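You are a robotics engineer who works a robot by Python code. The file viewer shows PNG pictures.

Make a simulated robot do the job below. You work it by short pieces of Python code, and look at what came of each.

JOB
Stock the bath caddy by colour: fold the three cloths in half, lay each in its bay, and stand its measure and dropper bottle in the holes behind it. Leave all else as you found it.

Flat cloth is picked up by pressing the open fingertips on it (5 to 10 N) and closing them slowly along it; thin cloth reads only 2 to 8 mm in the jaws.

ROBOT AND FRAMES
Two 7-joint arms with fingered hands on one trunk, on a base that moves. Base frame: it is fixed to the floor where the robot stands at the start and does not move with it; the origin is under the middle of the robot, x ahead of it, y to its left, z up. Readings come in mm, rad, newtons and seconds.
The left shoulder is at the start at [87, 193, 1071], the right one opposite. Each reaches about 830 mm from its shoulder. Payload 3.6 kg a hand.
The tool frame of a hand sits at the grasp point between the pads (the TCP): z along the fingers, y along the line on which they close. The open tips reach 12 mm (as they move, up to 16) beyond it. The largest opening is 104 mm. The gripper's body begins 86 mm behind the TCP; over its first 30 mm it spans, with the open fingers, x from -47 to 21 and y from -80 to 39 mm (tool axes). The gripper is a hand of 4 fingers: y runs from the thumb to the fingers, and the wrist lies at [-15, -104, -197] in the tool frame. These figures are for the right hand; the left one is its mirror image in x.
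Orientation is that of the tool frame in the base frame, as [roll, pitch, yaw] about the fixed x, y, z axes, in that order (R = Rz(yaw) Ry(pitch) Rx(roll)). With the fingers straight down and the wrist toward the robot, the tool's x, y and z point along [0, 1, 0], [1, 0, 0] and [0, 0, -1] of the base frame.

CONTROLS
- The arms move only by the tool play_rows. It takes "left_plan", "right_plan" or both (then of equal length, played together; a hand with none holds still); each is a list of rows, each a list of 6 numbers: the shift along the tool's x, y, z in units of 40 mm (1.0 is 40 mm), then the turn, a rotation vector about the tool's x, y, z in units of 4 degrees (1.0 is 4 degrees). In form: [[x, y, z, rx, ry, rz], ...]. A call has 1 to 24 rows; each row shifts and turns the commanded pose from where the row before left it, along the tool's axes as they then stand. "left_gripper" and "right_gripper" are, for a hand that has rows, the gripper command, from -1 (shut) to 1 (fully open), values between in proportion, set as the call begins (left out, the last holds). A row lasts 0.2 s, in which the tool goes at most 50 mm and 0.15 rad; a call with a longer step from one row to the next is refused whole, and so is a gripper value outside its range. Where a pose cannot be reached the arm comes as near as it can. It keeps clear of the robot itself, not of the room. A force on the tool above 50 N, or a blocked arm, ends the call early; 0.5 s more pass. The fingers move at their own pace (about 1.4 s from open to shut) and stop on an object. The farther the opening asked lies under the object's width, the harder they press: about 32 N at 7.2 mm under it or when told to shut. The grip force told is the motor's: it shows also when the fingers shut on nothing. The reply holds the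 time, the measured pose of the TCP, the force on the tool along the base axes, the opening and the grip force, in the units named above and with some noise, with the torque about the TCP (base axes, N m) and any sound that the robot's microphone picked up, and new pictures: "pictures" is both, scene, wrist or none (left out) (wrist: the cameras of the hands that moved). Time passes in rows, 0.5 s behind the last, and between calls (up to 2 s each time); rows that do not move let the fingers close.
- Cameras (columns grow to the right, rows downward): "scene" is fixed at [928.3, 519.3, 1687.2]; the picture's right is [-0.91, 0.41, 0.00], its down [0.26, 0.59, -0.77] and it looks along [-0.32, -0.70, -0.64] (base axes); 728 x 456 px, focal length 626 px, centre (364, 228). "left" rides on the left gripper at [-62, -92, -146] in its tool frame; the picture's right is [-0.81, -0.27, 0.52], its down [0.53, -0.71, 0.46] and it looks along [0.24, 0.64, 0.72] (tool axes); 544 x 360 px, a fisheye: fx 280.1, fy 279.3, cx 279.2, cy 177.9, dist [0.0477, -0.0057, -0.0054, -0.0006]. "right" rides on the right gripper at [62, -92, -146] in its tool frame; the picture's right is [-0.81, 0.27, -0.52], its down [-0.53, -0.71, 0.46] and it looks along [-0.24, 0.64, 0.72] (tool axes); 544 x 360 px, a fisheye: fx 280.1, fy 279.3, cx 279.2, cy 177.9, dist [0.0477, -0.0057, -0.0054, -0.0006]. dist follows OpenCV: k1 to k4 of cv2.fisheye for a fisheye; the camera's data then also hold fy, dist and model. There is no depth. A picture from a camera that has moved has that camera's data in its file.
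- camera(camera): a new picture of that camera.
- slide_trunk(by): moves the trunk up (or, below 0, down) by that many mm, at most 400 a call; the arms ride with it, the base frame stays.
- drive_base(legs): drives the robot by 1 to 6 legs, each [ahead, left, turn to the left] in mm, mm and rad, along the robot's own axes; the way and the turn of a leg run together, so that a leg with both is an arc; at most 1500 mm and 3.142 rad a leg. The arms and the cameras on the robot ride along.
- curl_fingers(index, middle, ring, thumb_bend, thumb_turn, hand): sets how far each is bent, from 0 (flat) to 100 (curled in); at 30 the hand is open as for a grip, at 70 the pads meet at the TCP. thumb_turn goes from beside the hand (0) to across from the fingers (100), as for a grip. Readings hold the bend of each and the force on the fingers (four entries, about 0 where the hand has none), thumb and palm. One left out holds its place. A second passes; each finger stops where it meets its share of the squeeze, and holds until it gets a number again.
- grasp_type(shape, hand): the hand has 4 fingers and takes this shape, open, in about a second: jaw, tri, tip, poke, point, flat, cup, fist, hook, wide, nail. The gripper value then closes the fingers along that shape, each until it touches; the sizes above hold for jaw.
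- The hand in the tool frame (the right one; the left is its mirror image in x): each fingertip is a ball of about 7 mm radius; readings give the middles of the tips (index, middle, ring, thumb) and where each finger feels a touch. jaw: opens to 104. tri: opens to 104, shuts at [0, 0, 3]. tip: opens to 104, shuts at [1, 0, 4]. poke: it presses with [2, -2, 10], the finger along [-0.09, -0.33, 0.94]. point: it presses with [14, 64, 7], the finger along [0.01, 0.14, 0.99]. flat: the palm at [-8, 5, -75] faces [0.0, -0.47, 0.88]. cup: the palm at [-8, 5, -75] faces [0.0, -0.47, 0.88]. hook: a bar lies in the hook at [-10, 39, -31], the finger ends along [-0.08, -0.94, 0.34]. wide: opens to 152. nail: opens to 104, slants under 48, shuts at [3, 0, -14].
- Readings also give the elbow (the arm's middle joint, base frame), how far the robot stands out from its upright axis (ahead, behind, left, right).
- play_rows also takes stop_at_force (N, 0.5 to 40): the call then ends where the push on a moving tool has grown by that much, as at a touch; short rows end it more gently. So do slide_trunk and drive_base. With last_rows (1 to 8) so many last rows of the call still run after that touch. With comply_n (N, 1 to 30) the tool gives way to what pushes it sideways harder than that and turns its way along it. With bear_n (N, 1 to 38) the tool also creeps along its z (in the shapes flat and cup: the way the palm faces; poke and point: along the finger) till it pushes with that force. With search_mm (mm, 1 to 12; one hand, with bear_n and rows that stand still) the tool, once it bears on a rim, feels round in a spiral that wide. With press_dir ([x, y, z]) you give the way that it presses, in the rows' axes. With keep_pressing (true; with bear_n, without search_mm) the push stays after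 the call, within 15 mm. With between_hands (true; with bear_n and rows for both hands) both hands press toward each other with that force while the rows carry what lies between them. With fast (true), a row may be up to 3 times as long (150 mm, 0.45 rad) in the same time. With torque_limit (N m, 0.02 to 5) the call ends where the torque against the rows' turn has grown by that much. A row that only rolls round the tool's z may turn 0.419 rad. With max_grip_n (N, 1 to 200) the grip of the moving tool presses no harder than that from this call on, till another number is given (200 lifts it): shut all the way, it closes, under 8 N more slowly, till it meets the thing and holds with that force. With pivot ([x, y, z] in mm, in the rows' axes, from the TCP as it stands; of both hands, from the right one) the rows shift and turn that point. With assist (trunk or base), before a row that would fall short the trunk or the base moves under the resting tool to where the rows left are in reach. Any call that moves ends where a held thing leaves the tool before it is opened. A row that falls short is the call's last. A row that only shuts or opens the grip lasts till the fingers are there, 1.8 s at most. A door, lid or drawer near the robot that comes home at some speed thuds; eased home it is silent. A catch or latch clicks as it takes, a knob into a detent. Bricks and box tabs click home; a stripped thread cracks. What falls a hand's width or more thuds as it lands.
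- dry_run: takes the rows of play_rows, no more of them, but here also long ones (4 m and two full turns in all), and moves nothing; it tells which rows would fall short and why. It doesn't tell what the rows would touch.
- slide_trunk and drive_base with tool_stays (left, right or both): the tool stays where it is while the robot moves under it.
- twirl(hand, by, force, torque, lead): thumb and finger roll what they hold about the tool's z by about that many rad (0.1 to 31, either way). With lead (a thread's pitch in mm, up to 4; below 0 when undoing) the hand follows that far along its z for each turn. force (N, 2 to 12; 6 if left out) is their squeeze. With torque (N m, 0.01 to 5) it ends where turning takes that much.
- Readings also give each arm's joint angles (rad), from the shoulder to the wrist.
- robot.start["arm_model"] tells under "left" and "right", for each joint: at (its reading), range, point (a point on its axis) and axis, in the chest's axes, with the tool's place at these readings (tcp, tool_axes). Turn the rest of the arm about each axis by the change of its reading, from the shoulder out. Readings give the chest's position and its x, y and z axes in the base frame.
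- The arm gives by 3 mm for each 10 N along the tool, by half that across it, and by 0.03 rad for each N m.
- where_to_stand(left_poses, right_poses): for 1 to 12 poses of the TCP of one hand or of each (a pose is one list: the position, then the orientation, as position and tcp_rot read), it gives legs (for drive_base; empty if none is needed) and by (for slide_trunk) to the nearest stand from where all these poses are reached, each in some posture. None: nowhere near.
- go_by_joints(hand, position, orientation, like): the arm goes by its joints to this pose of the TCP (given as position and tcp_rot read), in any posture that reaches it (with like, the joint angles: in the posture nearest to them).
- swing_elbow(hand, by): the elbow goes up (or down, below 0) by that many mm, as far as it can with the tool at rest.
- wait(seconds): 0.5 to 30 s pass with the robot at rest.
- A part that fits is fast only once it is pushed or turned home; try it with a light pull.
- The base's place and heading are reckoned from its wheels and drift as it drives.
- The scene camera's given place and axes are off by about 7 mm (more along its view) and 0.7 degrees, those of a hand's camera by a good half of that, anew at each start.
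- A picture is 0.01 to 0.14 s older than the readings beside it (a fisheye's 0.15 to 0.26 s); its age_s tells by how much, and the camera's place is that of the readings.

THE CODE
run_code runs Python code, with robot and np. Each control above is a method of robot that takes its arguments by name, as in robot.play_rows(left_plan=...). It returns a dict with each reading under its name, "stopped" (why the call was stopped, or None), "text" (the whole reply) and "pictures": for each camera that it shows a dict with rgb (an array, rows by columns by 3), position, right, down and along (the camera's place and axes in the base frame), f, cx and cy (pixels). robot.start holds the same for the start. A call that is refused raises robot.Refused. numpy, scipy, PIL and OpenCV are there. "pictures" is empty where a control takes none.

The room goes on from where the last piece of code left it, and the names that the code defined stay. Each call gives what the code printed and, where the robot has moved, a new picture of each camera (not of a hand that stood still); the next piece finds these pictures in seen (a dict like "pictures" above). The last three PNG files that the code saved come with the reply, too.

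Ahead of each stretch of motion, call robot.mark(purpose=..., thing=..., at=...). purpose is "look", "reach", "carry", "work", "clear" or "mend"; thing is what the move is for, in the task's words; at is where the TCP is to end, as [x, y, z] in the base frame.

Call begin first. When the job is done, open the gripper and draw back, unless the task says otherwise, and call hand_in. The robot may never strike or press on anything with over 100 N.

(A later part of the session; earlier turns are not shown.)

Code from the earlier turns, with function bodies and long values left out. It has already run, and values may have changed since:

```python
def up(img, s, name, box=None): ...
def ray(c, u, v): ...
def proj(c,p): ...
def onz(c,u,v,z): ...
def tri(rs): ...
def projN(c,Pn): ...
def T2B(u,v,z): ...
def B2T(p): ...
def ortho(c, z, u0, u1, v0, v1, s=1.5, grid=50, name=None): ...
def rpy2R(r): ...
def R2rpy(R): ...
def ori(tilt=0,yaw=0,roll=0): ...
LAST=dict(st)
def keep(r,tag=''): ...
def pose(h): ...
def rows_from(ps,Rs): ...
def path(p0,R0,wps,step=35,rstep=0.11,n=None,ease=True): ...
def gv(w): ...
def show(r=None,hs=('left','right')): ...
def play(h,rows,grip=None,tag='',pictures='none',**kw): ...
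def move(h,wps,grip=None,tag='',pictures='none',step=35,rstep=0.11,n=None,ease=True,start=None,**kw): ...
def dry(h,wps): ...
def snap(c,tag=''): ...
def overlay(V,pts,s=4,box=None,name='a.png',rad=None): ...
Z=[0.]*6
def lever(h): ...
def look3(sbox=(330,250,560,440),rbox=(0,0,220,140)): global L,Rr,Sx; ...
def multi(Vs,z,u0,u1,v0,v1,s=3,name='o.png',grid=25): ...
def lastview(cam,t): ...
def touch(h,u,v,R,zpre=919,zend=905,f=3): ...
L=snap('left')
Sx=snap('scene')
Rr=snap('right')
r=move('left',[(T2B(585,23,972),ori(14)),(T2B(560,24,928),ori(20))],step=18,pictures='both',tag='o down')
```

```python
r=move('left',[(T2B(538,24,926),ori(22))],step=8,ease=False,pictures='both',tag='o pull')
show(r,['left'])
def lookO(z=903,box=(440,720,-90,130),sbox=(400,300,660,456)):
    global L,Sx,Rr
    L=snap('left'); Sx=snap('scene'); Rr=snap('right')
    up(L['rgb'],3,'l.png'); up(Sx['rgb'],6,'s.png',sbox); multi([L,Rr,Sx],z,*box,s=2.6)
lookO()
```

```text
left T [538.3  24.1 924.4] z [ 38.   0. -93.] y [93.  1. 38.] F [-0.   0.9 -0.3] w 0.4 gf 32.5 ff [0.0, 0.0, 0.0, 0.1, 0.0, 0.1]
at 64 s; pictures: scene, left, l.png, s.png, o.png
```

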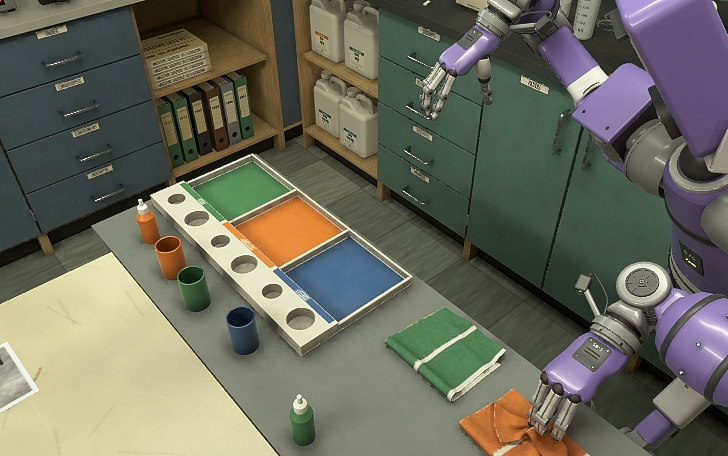

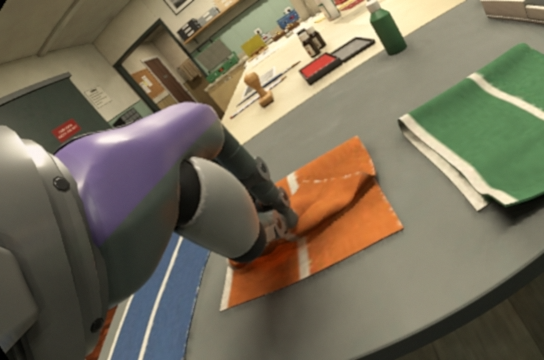

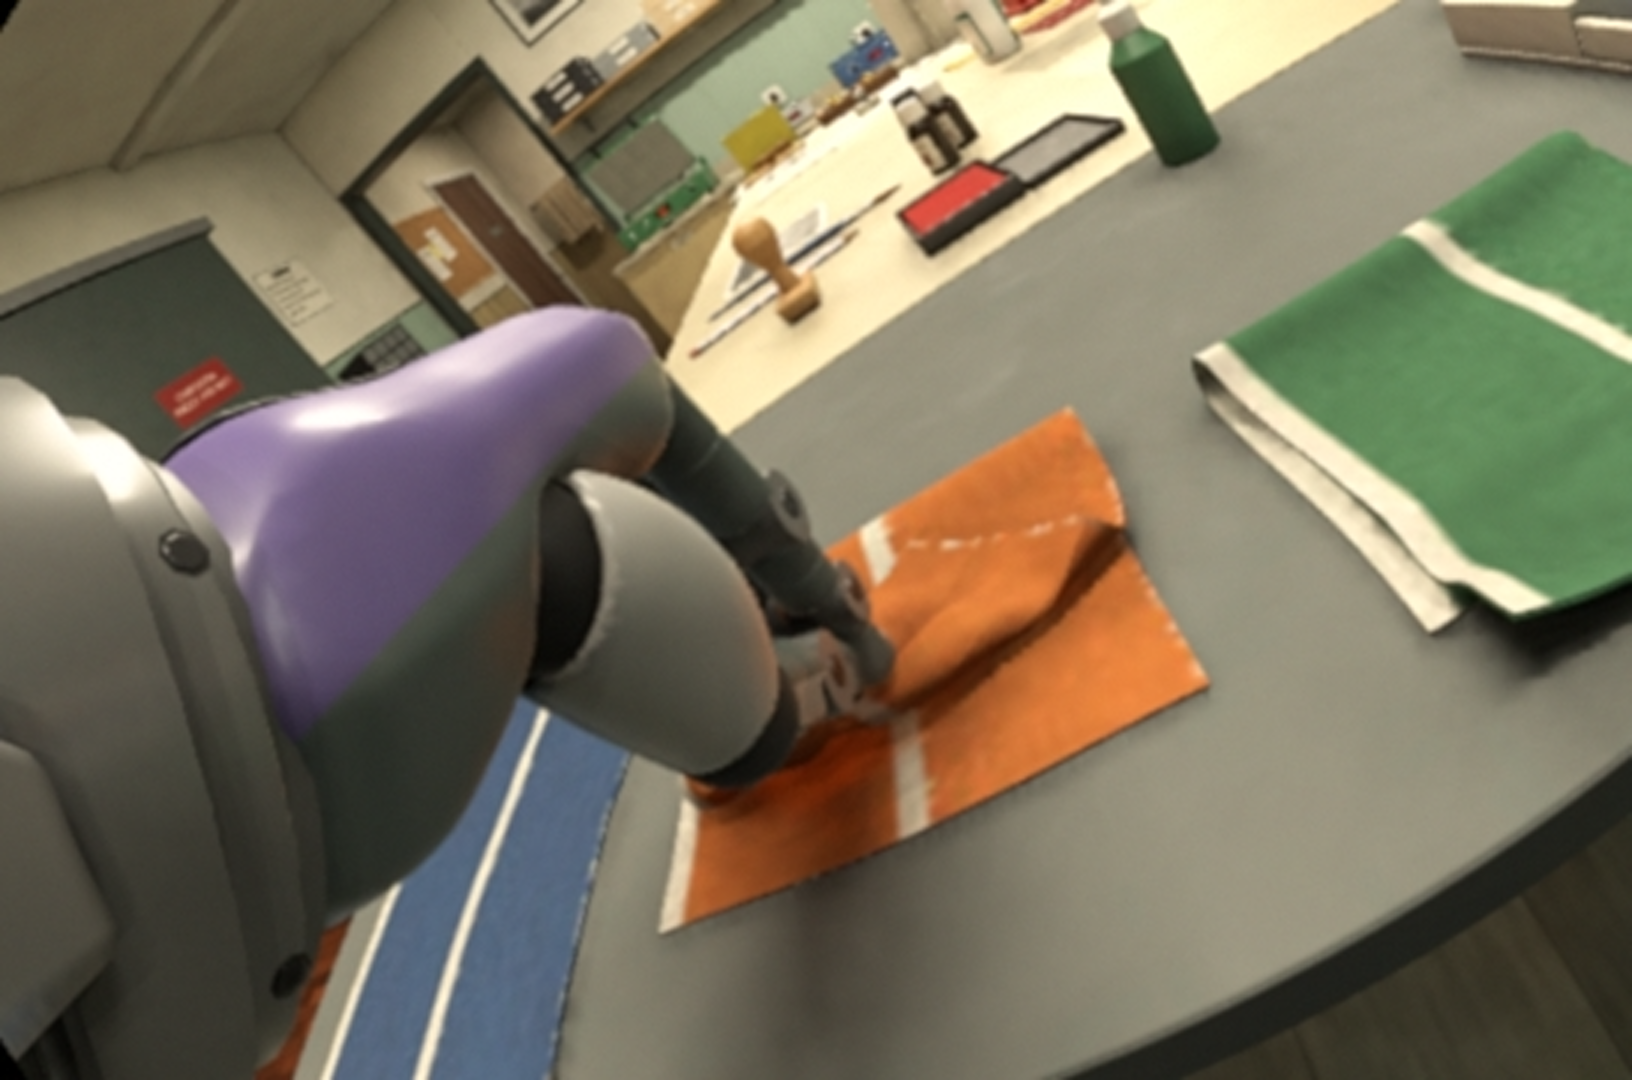

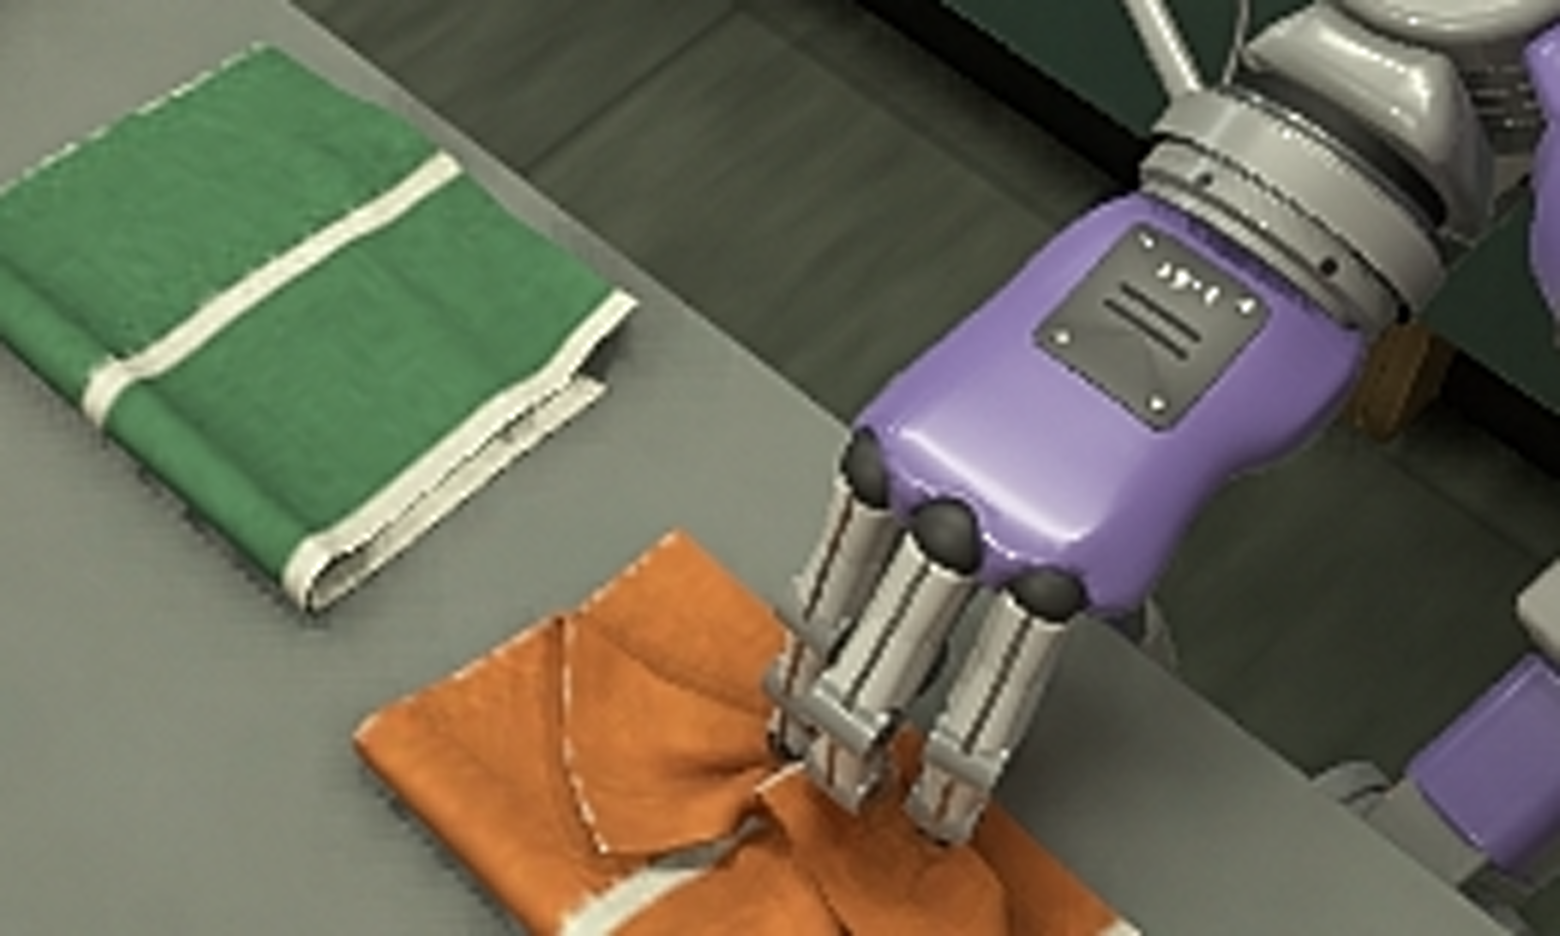

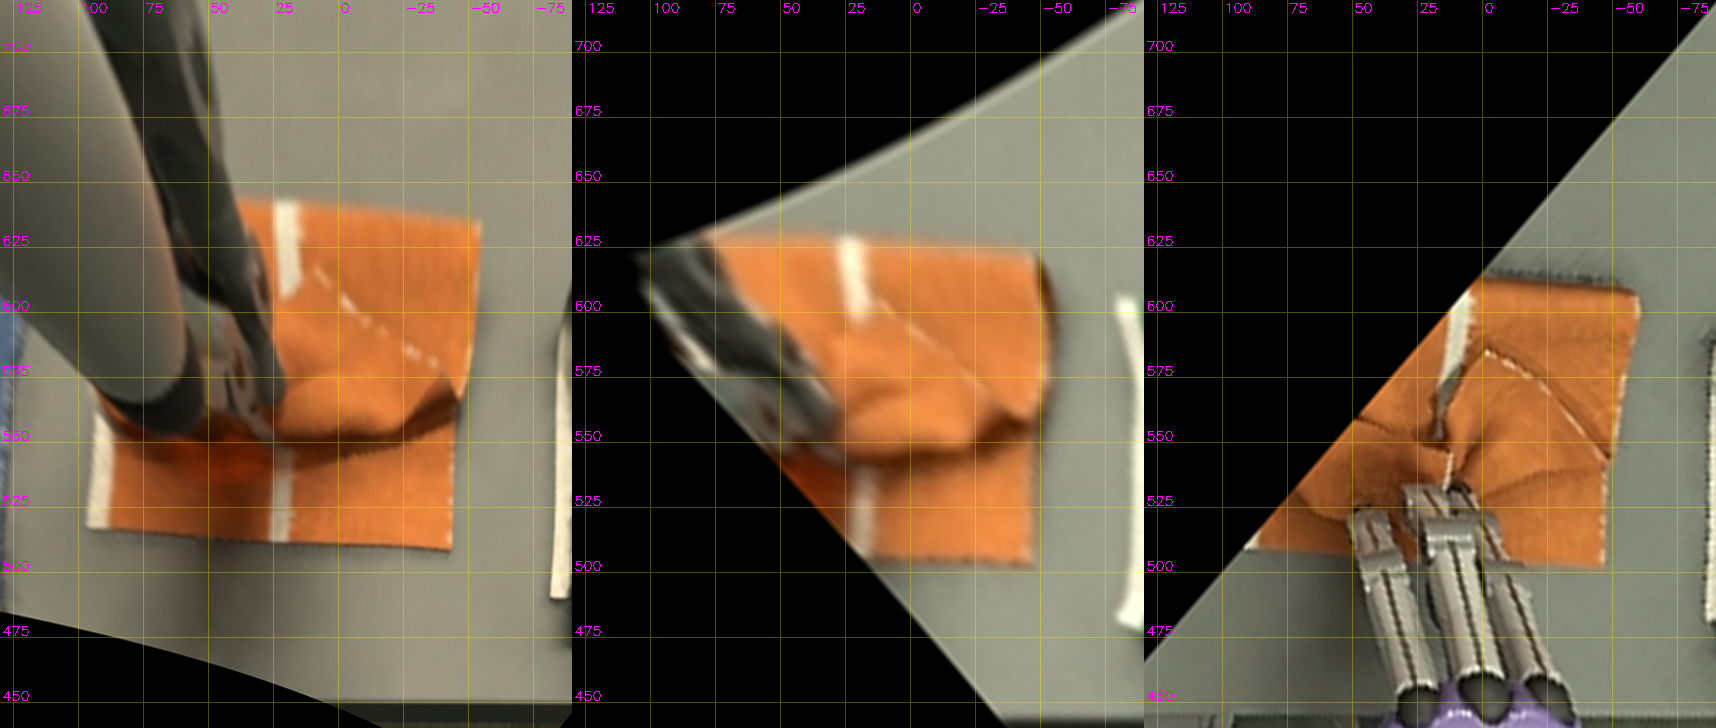

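```python
r=move('left',[(T2B(532,24,932),ori(10))],grip=gv(30),step=10,rstep=0.08,ease=False)
r=move('left',[(T2B(540,18,955),ori(0)),(T2B(572,12,960),ori(-8))],step=18,pictures='both',tag='o rel')
show(r,['left']); lookO(906)
```

```text
left T [568.8  11.5 959.2] z [-14.   1. -99.] y [ 99.  -0. -14.] F [-0.3  0.2  0.4] w 29.8 gf 0.1 ff [0.0, 0.1, 0.0, 0.0, 0.1, 0.0]
at 68 s; pictures: scene, left, l.png, s.png, o.png
```

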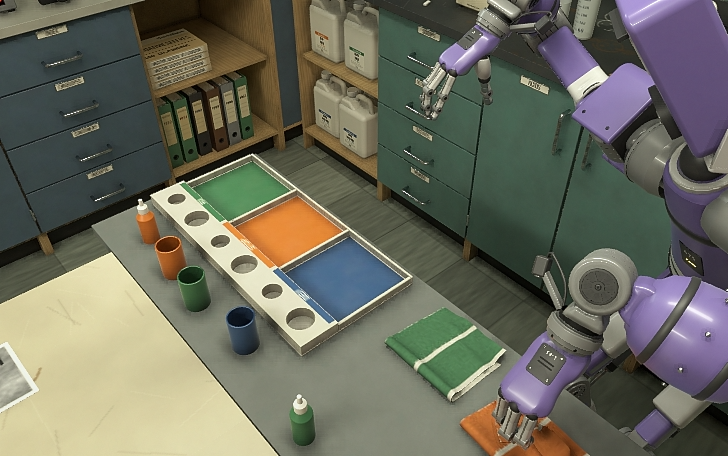

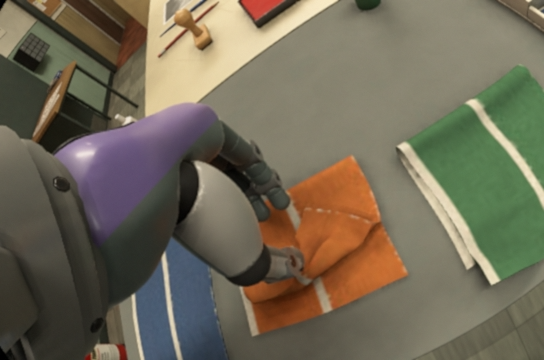

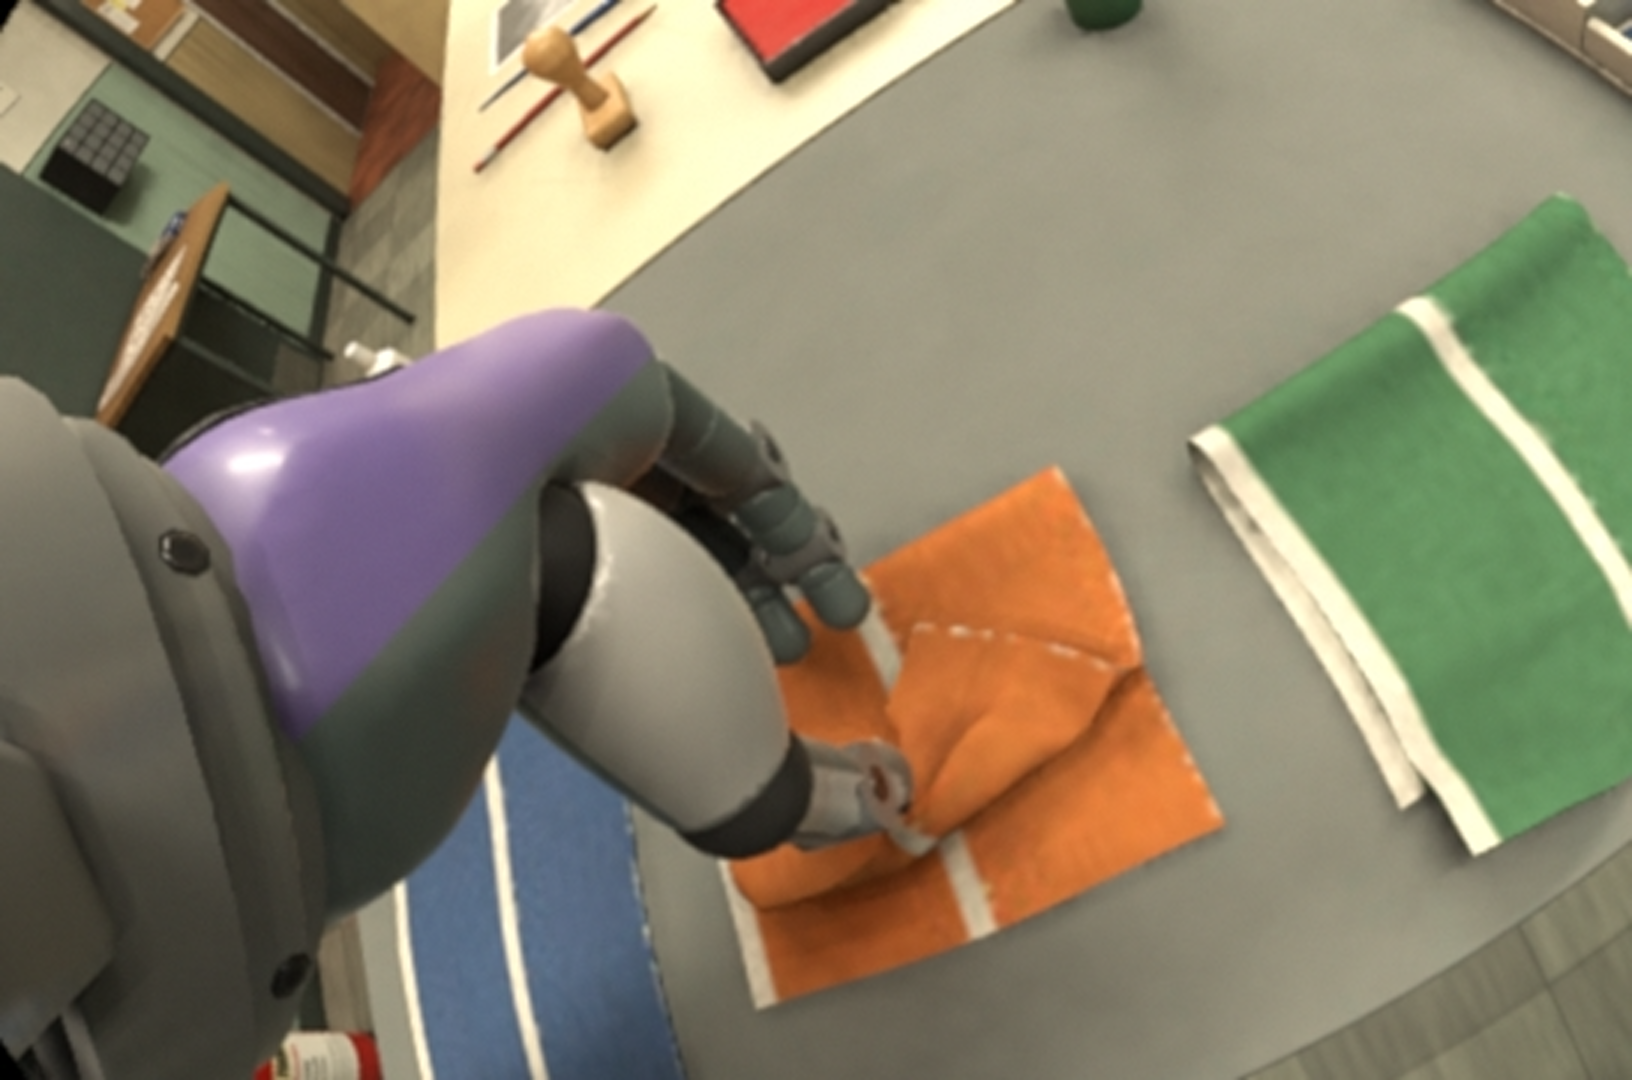

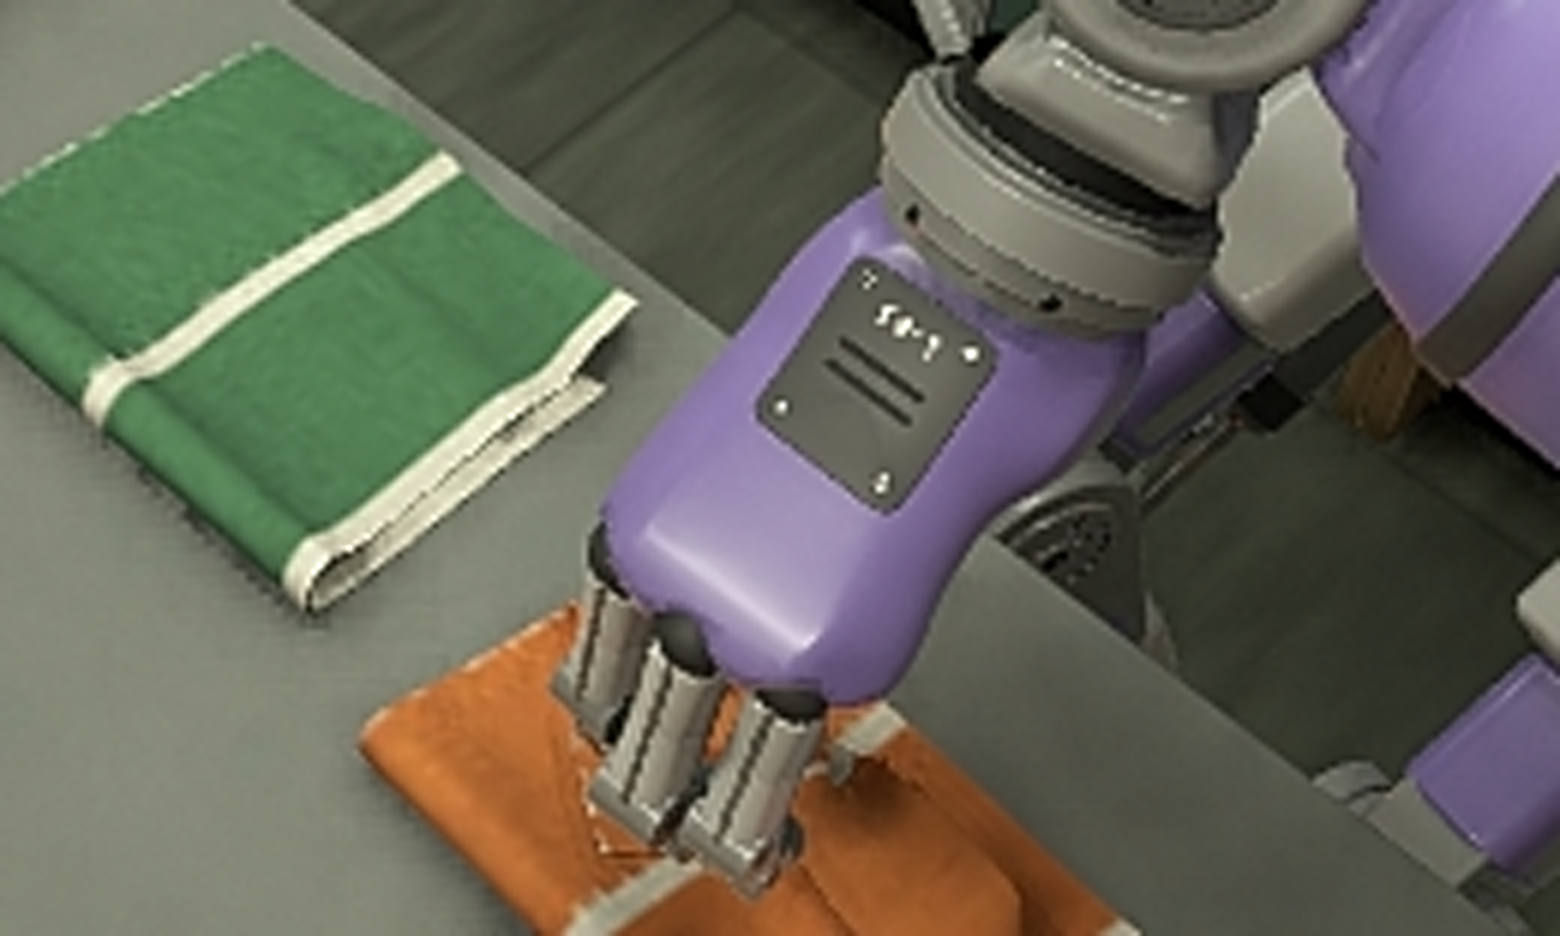

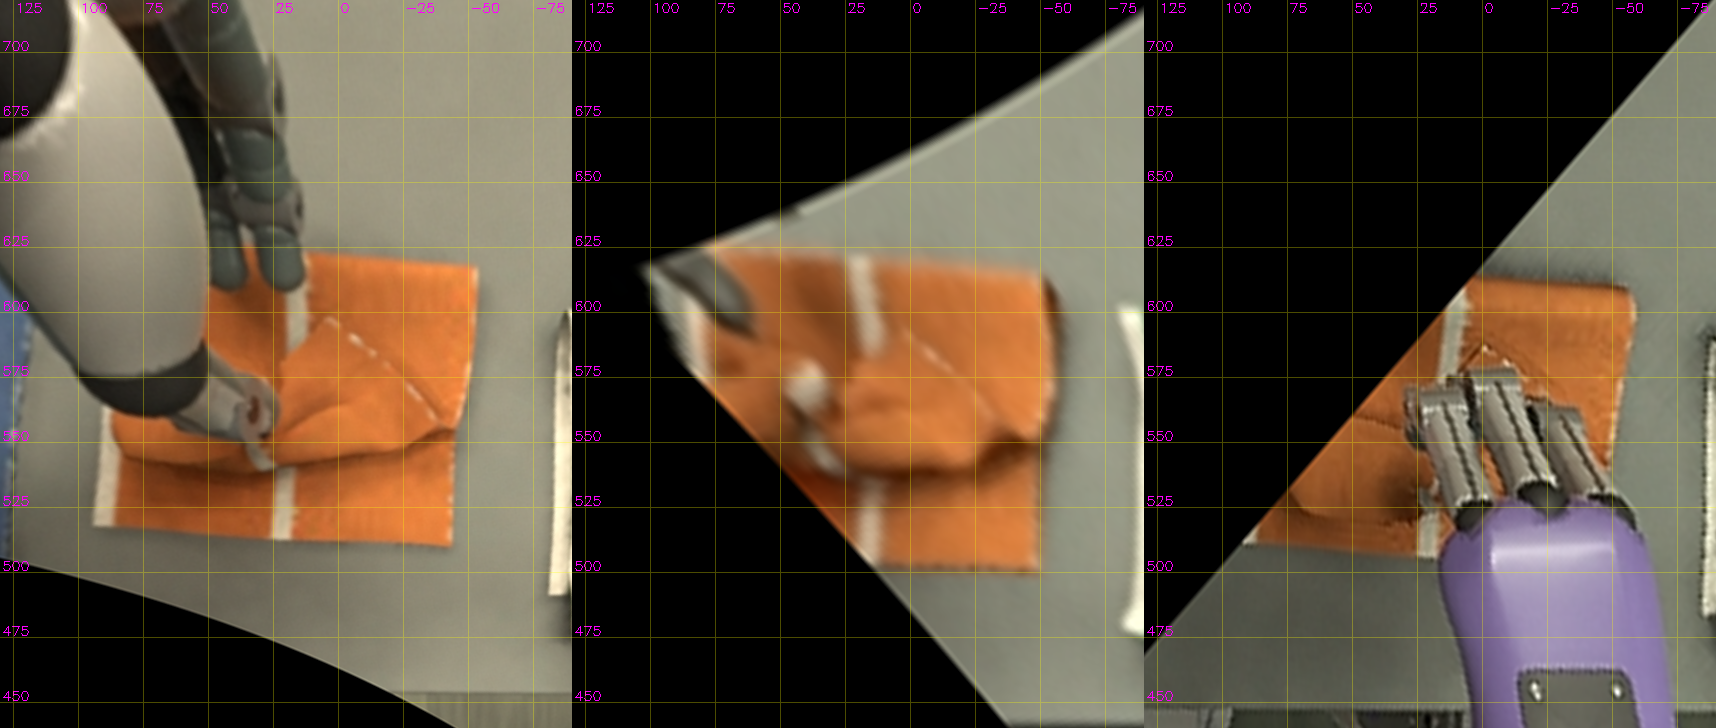

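```python
robot.mark(purpose="work",thing="orange cloth",at=T2B(465,-32,930).tolist())
r=move('left',[(T2B(555,-2,923),ori(-8))],step=14,ease=False)
r=move('left',[(T2B(555,-2,912),ori(-8))],step=2.5,ease=False,stop_at_force=1.5); show(r,['left']); zt=pose('left')[0][2]
r=move('left',[(T2B(550,-4,zt+0.3),ori(-8)),(T2B(512,-18,zt+0.8),ori(-8))],step=7,ease=False,pictures='both')
show(r,['left']); lookO(906)
```

```text
STOPPED: stopped in row 5 (left hand): the force on the tool changed by as much as was asked; the commanded pose now lies on the row's line, as far along as the tool got
left T [556.4  -2.3 917.3] z [-14.  -0. -99.] y [ 99.   0. -14.] F [0.6 0.2 1.3] w 29.8 gf 0.1 ff [0.0, 0.0, 0.0, 0.0, 0.0, 0.1]
left T [511.7 -17.6 918.2] z [-14.   0. -99.] y [ 99.  -0. -14.] F [-0.3  0.4  0.5] w 29.7 gf 0.1 ff [0.1, 0.1, 0.0, 0.0, 0.0, 0.1]
at 72 s; pictures: scene, left, l.png, s.png, o.png
```

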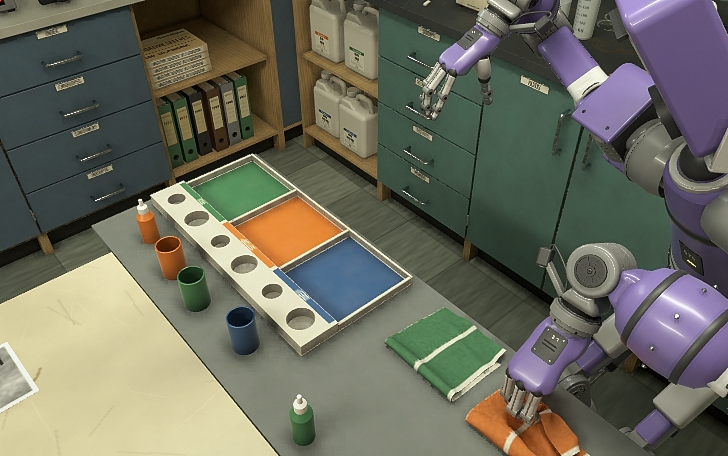

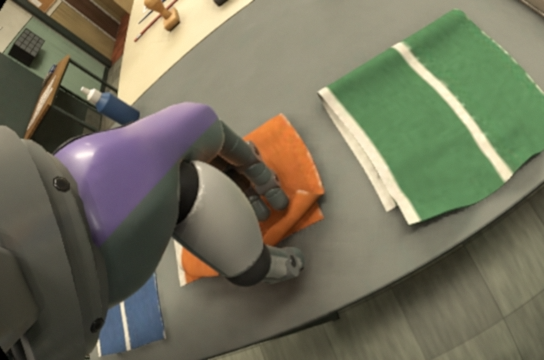

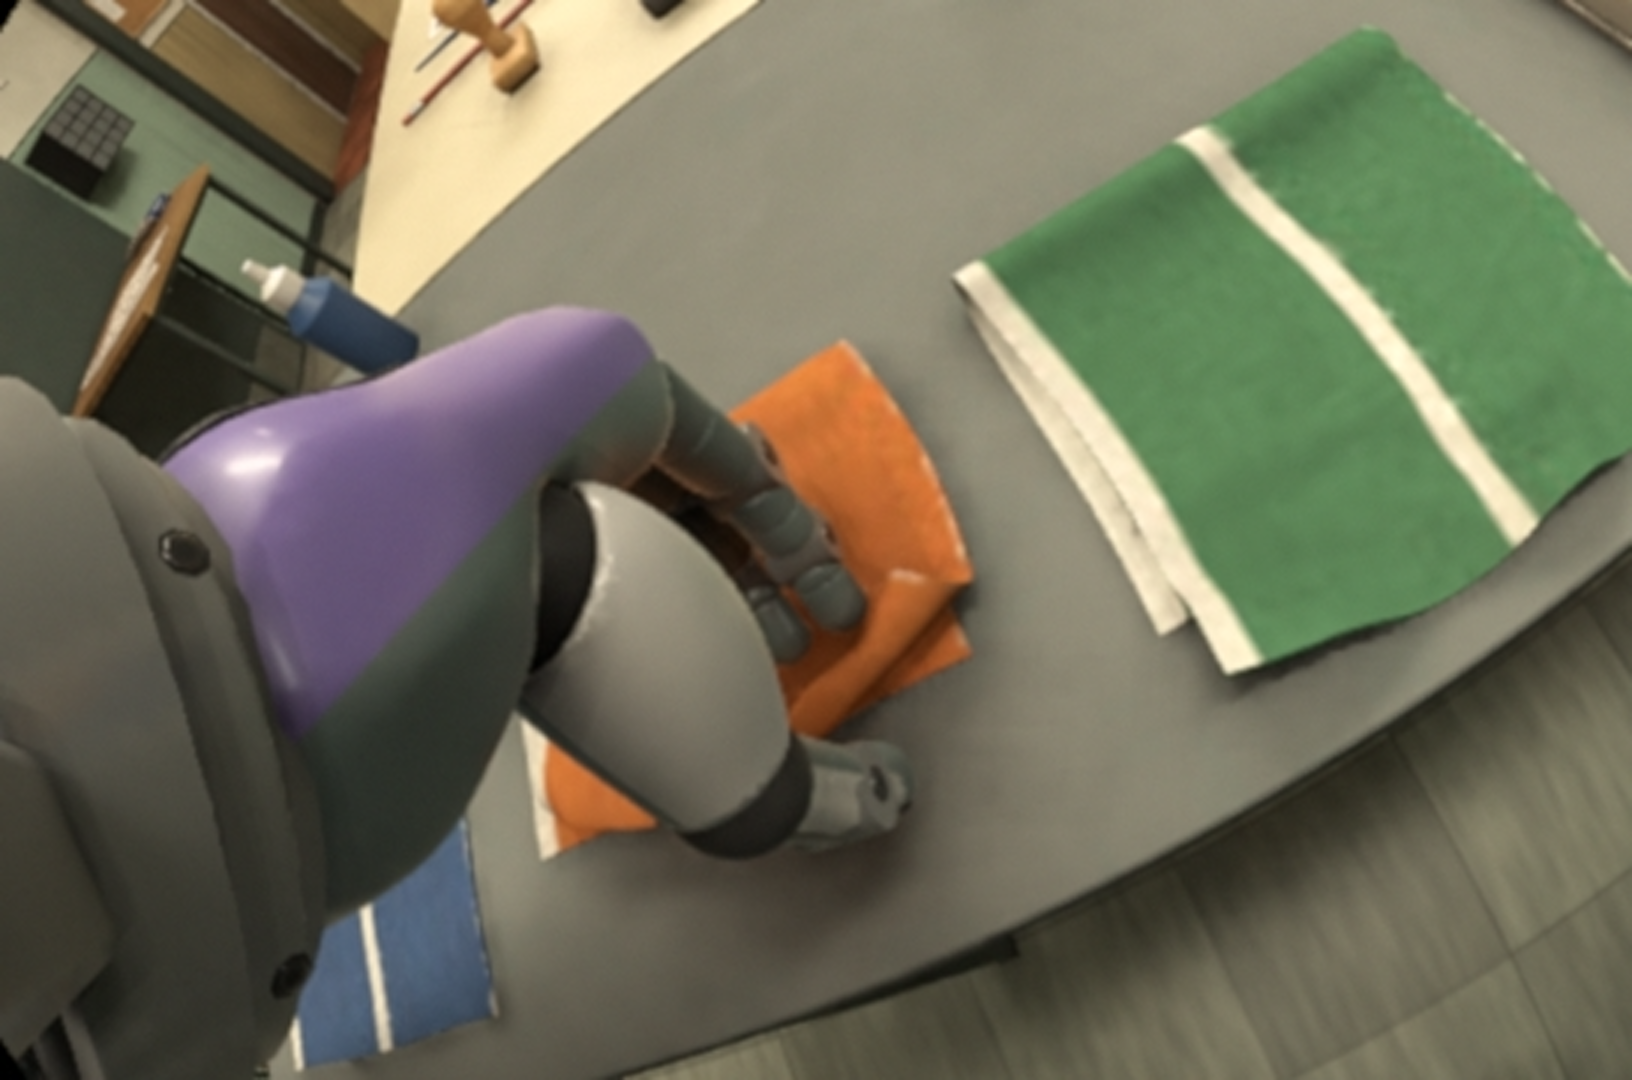

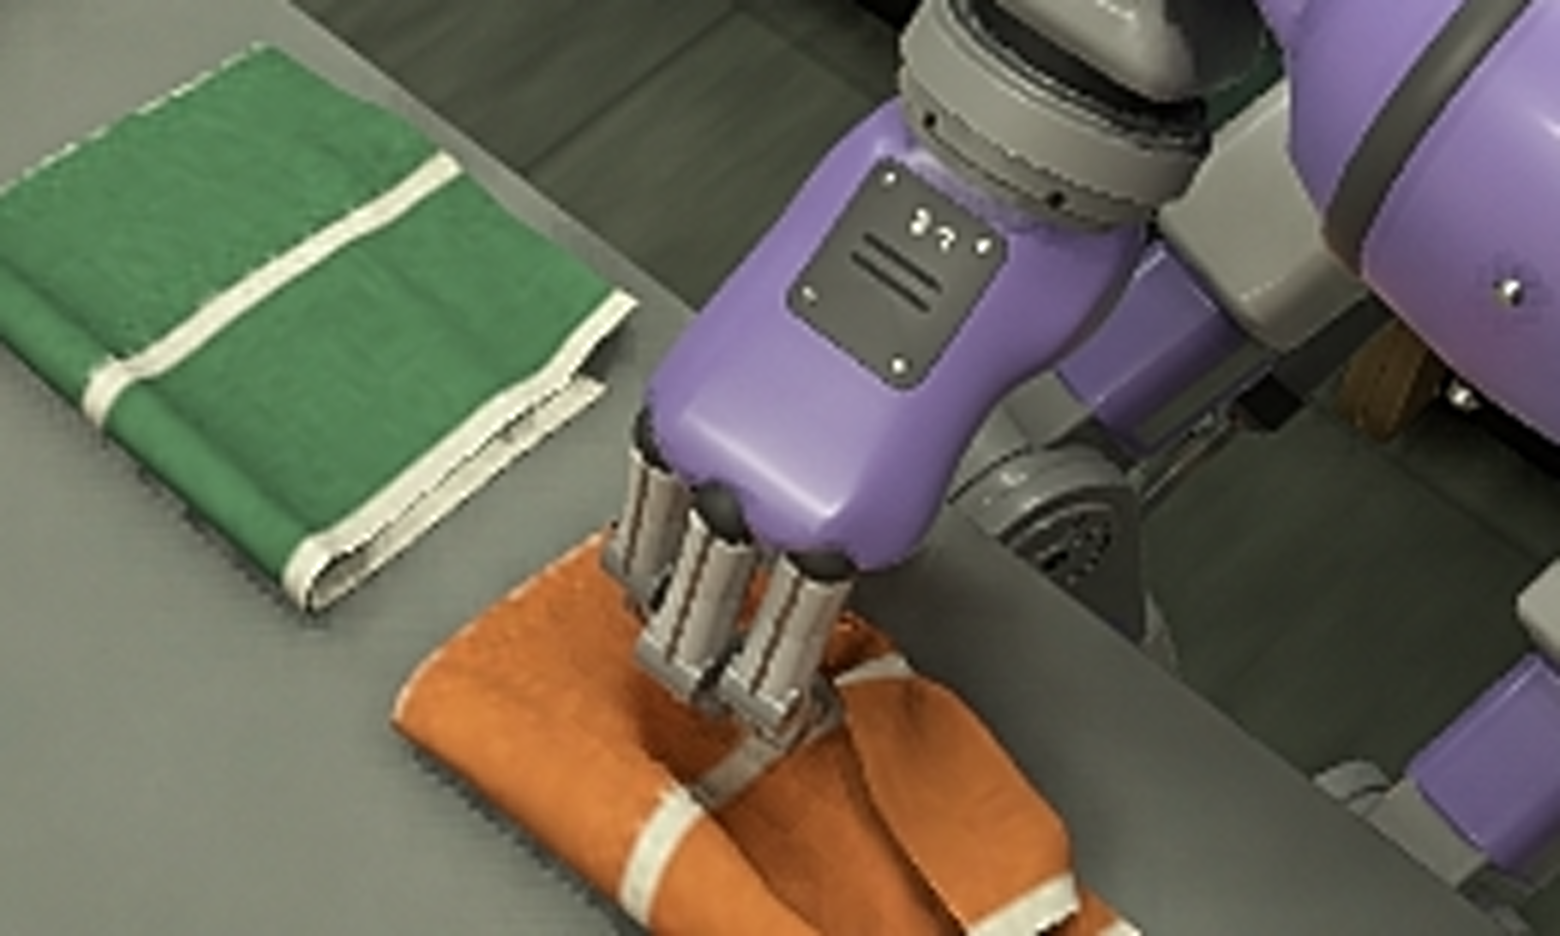

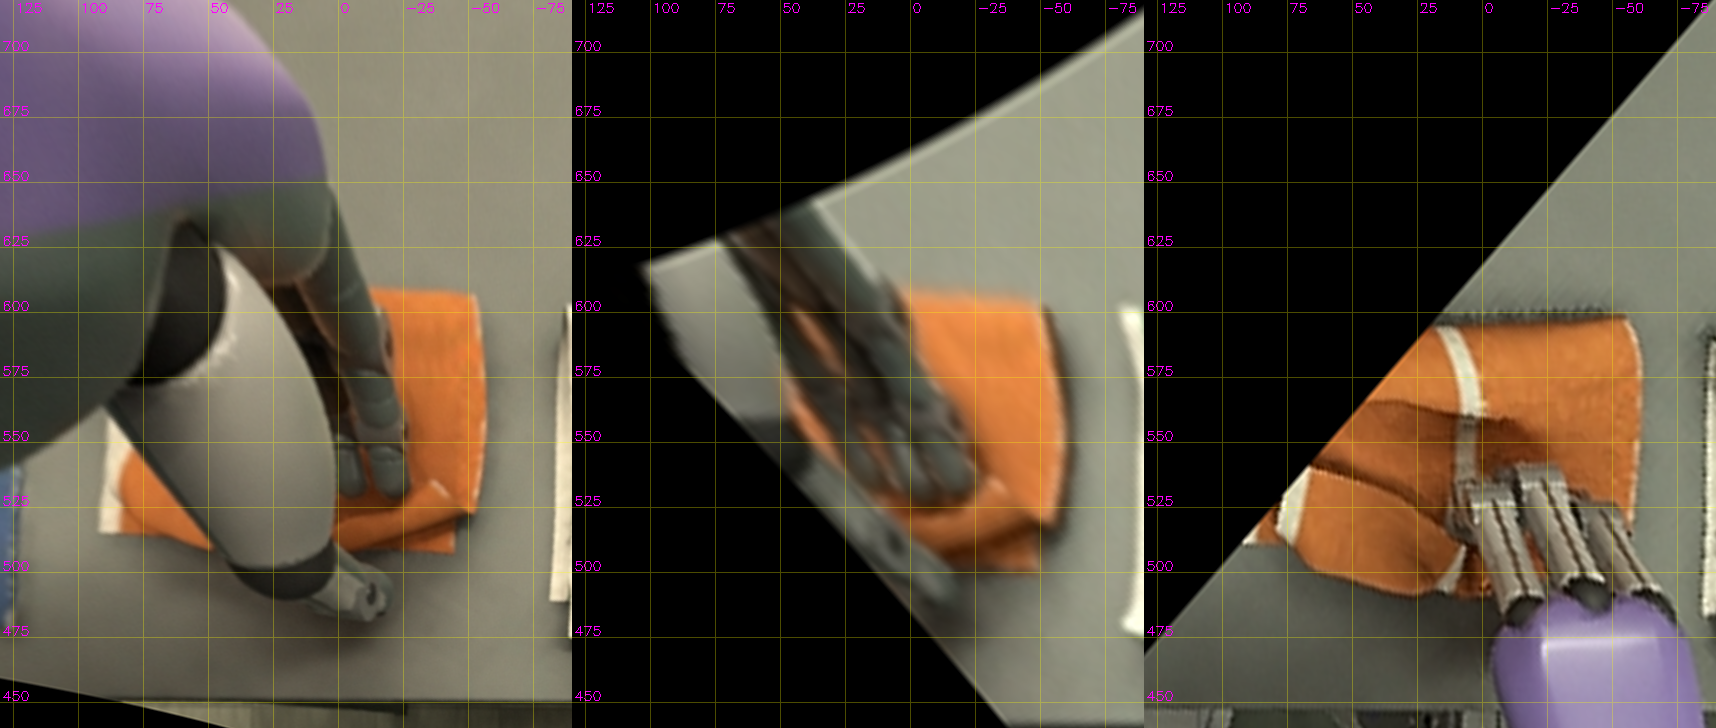

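```python
robot.mark(purpose="mend",thing="orange cloth",at=T2B(583,20,912).tolist())
r=move('left',[(T2B(514,-17,945),ori(-6)),(T2B(550,5,962),ori(-3)),(T2B(583,20,950),ori(0.5))],grip=gv(44),step=20,pictures='both',tag='o hover2')
show(r,['left']); lookO(906)
```

```text
left T [583.   19.2 951.8] z [   1.    0. -100.] y [100.  -0.   1.] F [-0.5 -0.6 -0.4] w 42.8 gf 0.0 ff [0.0, 0.0, 0.1, 0.1, 0.0, 0.0]
at 74 s; pictures: scene, left, l.png, s.png, o.png
```

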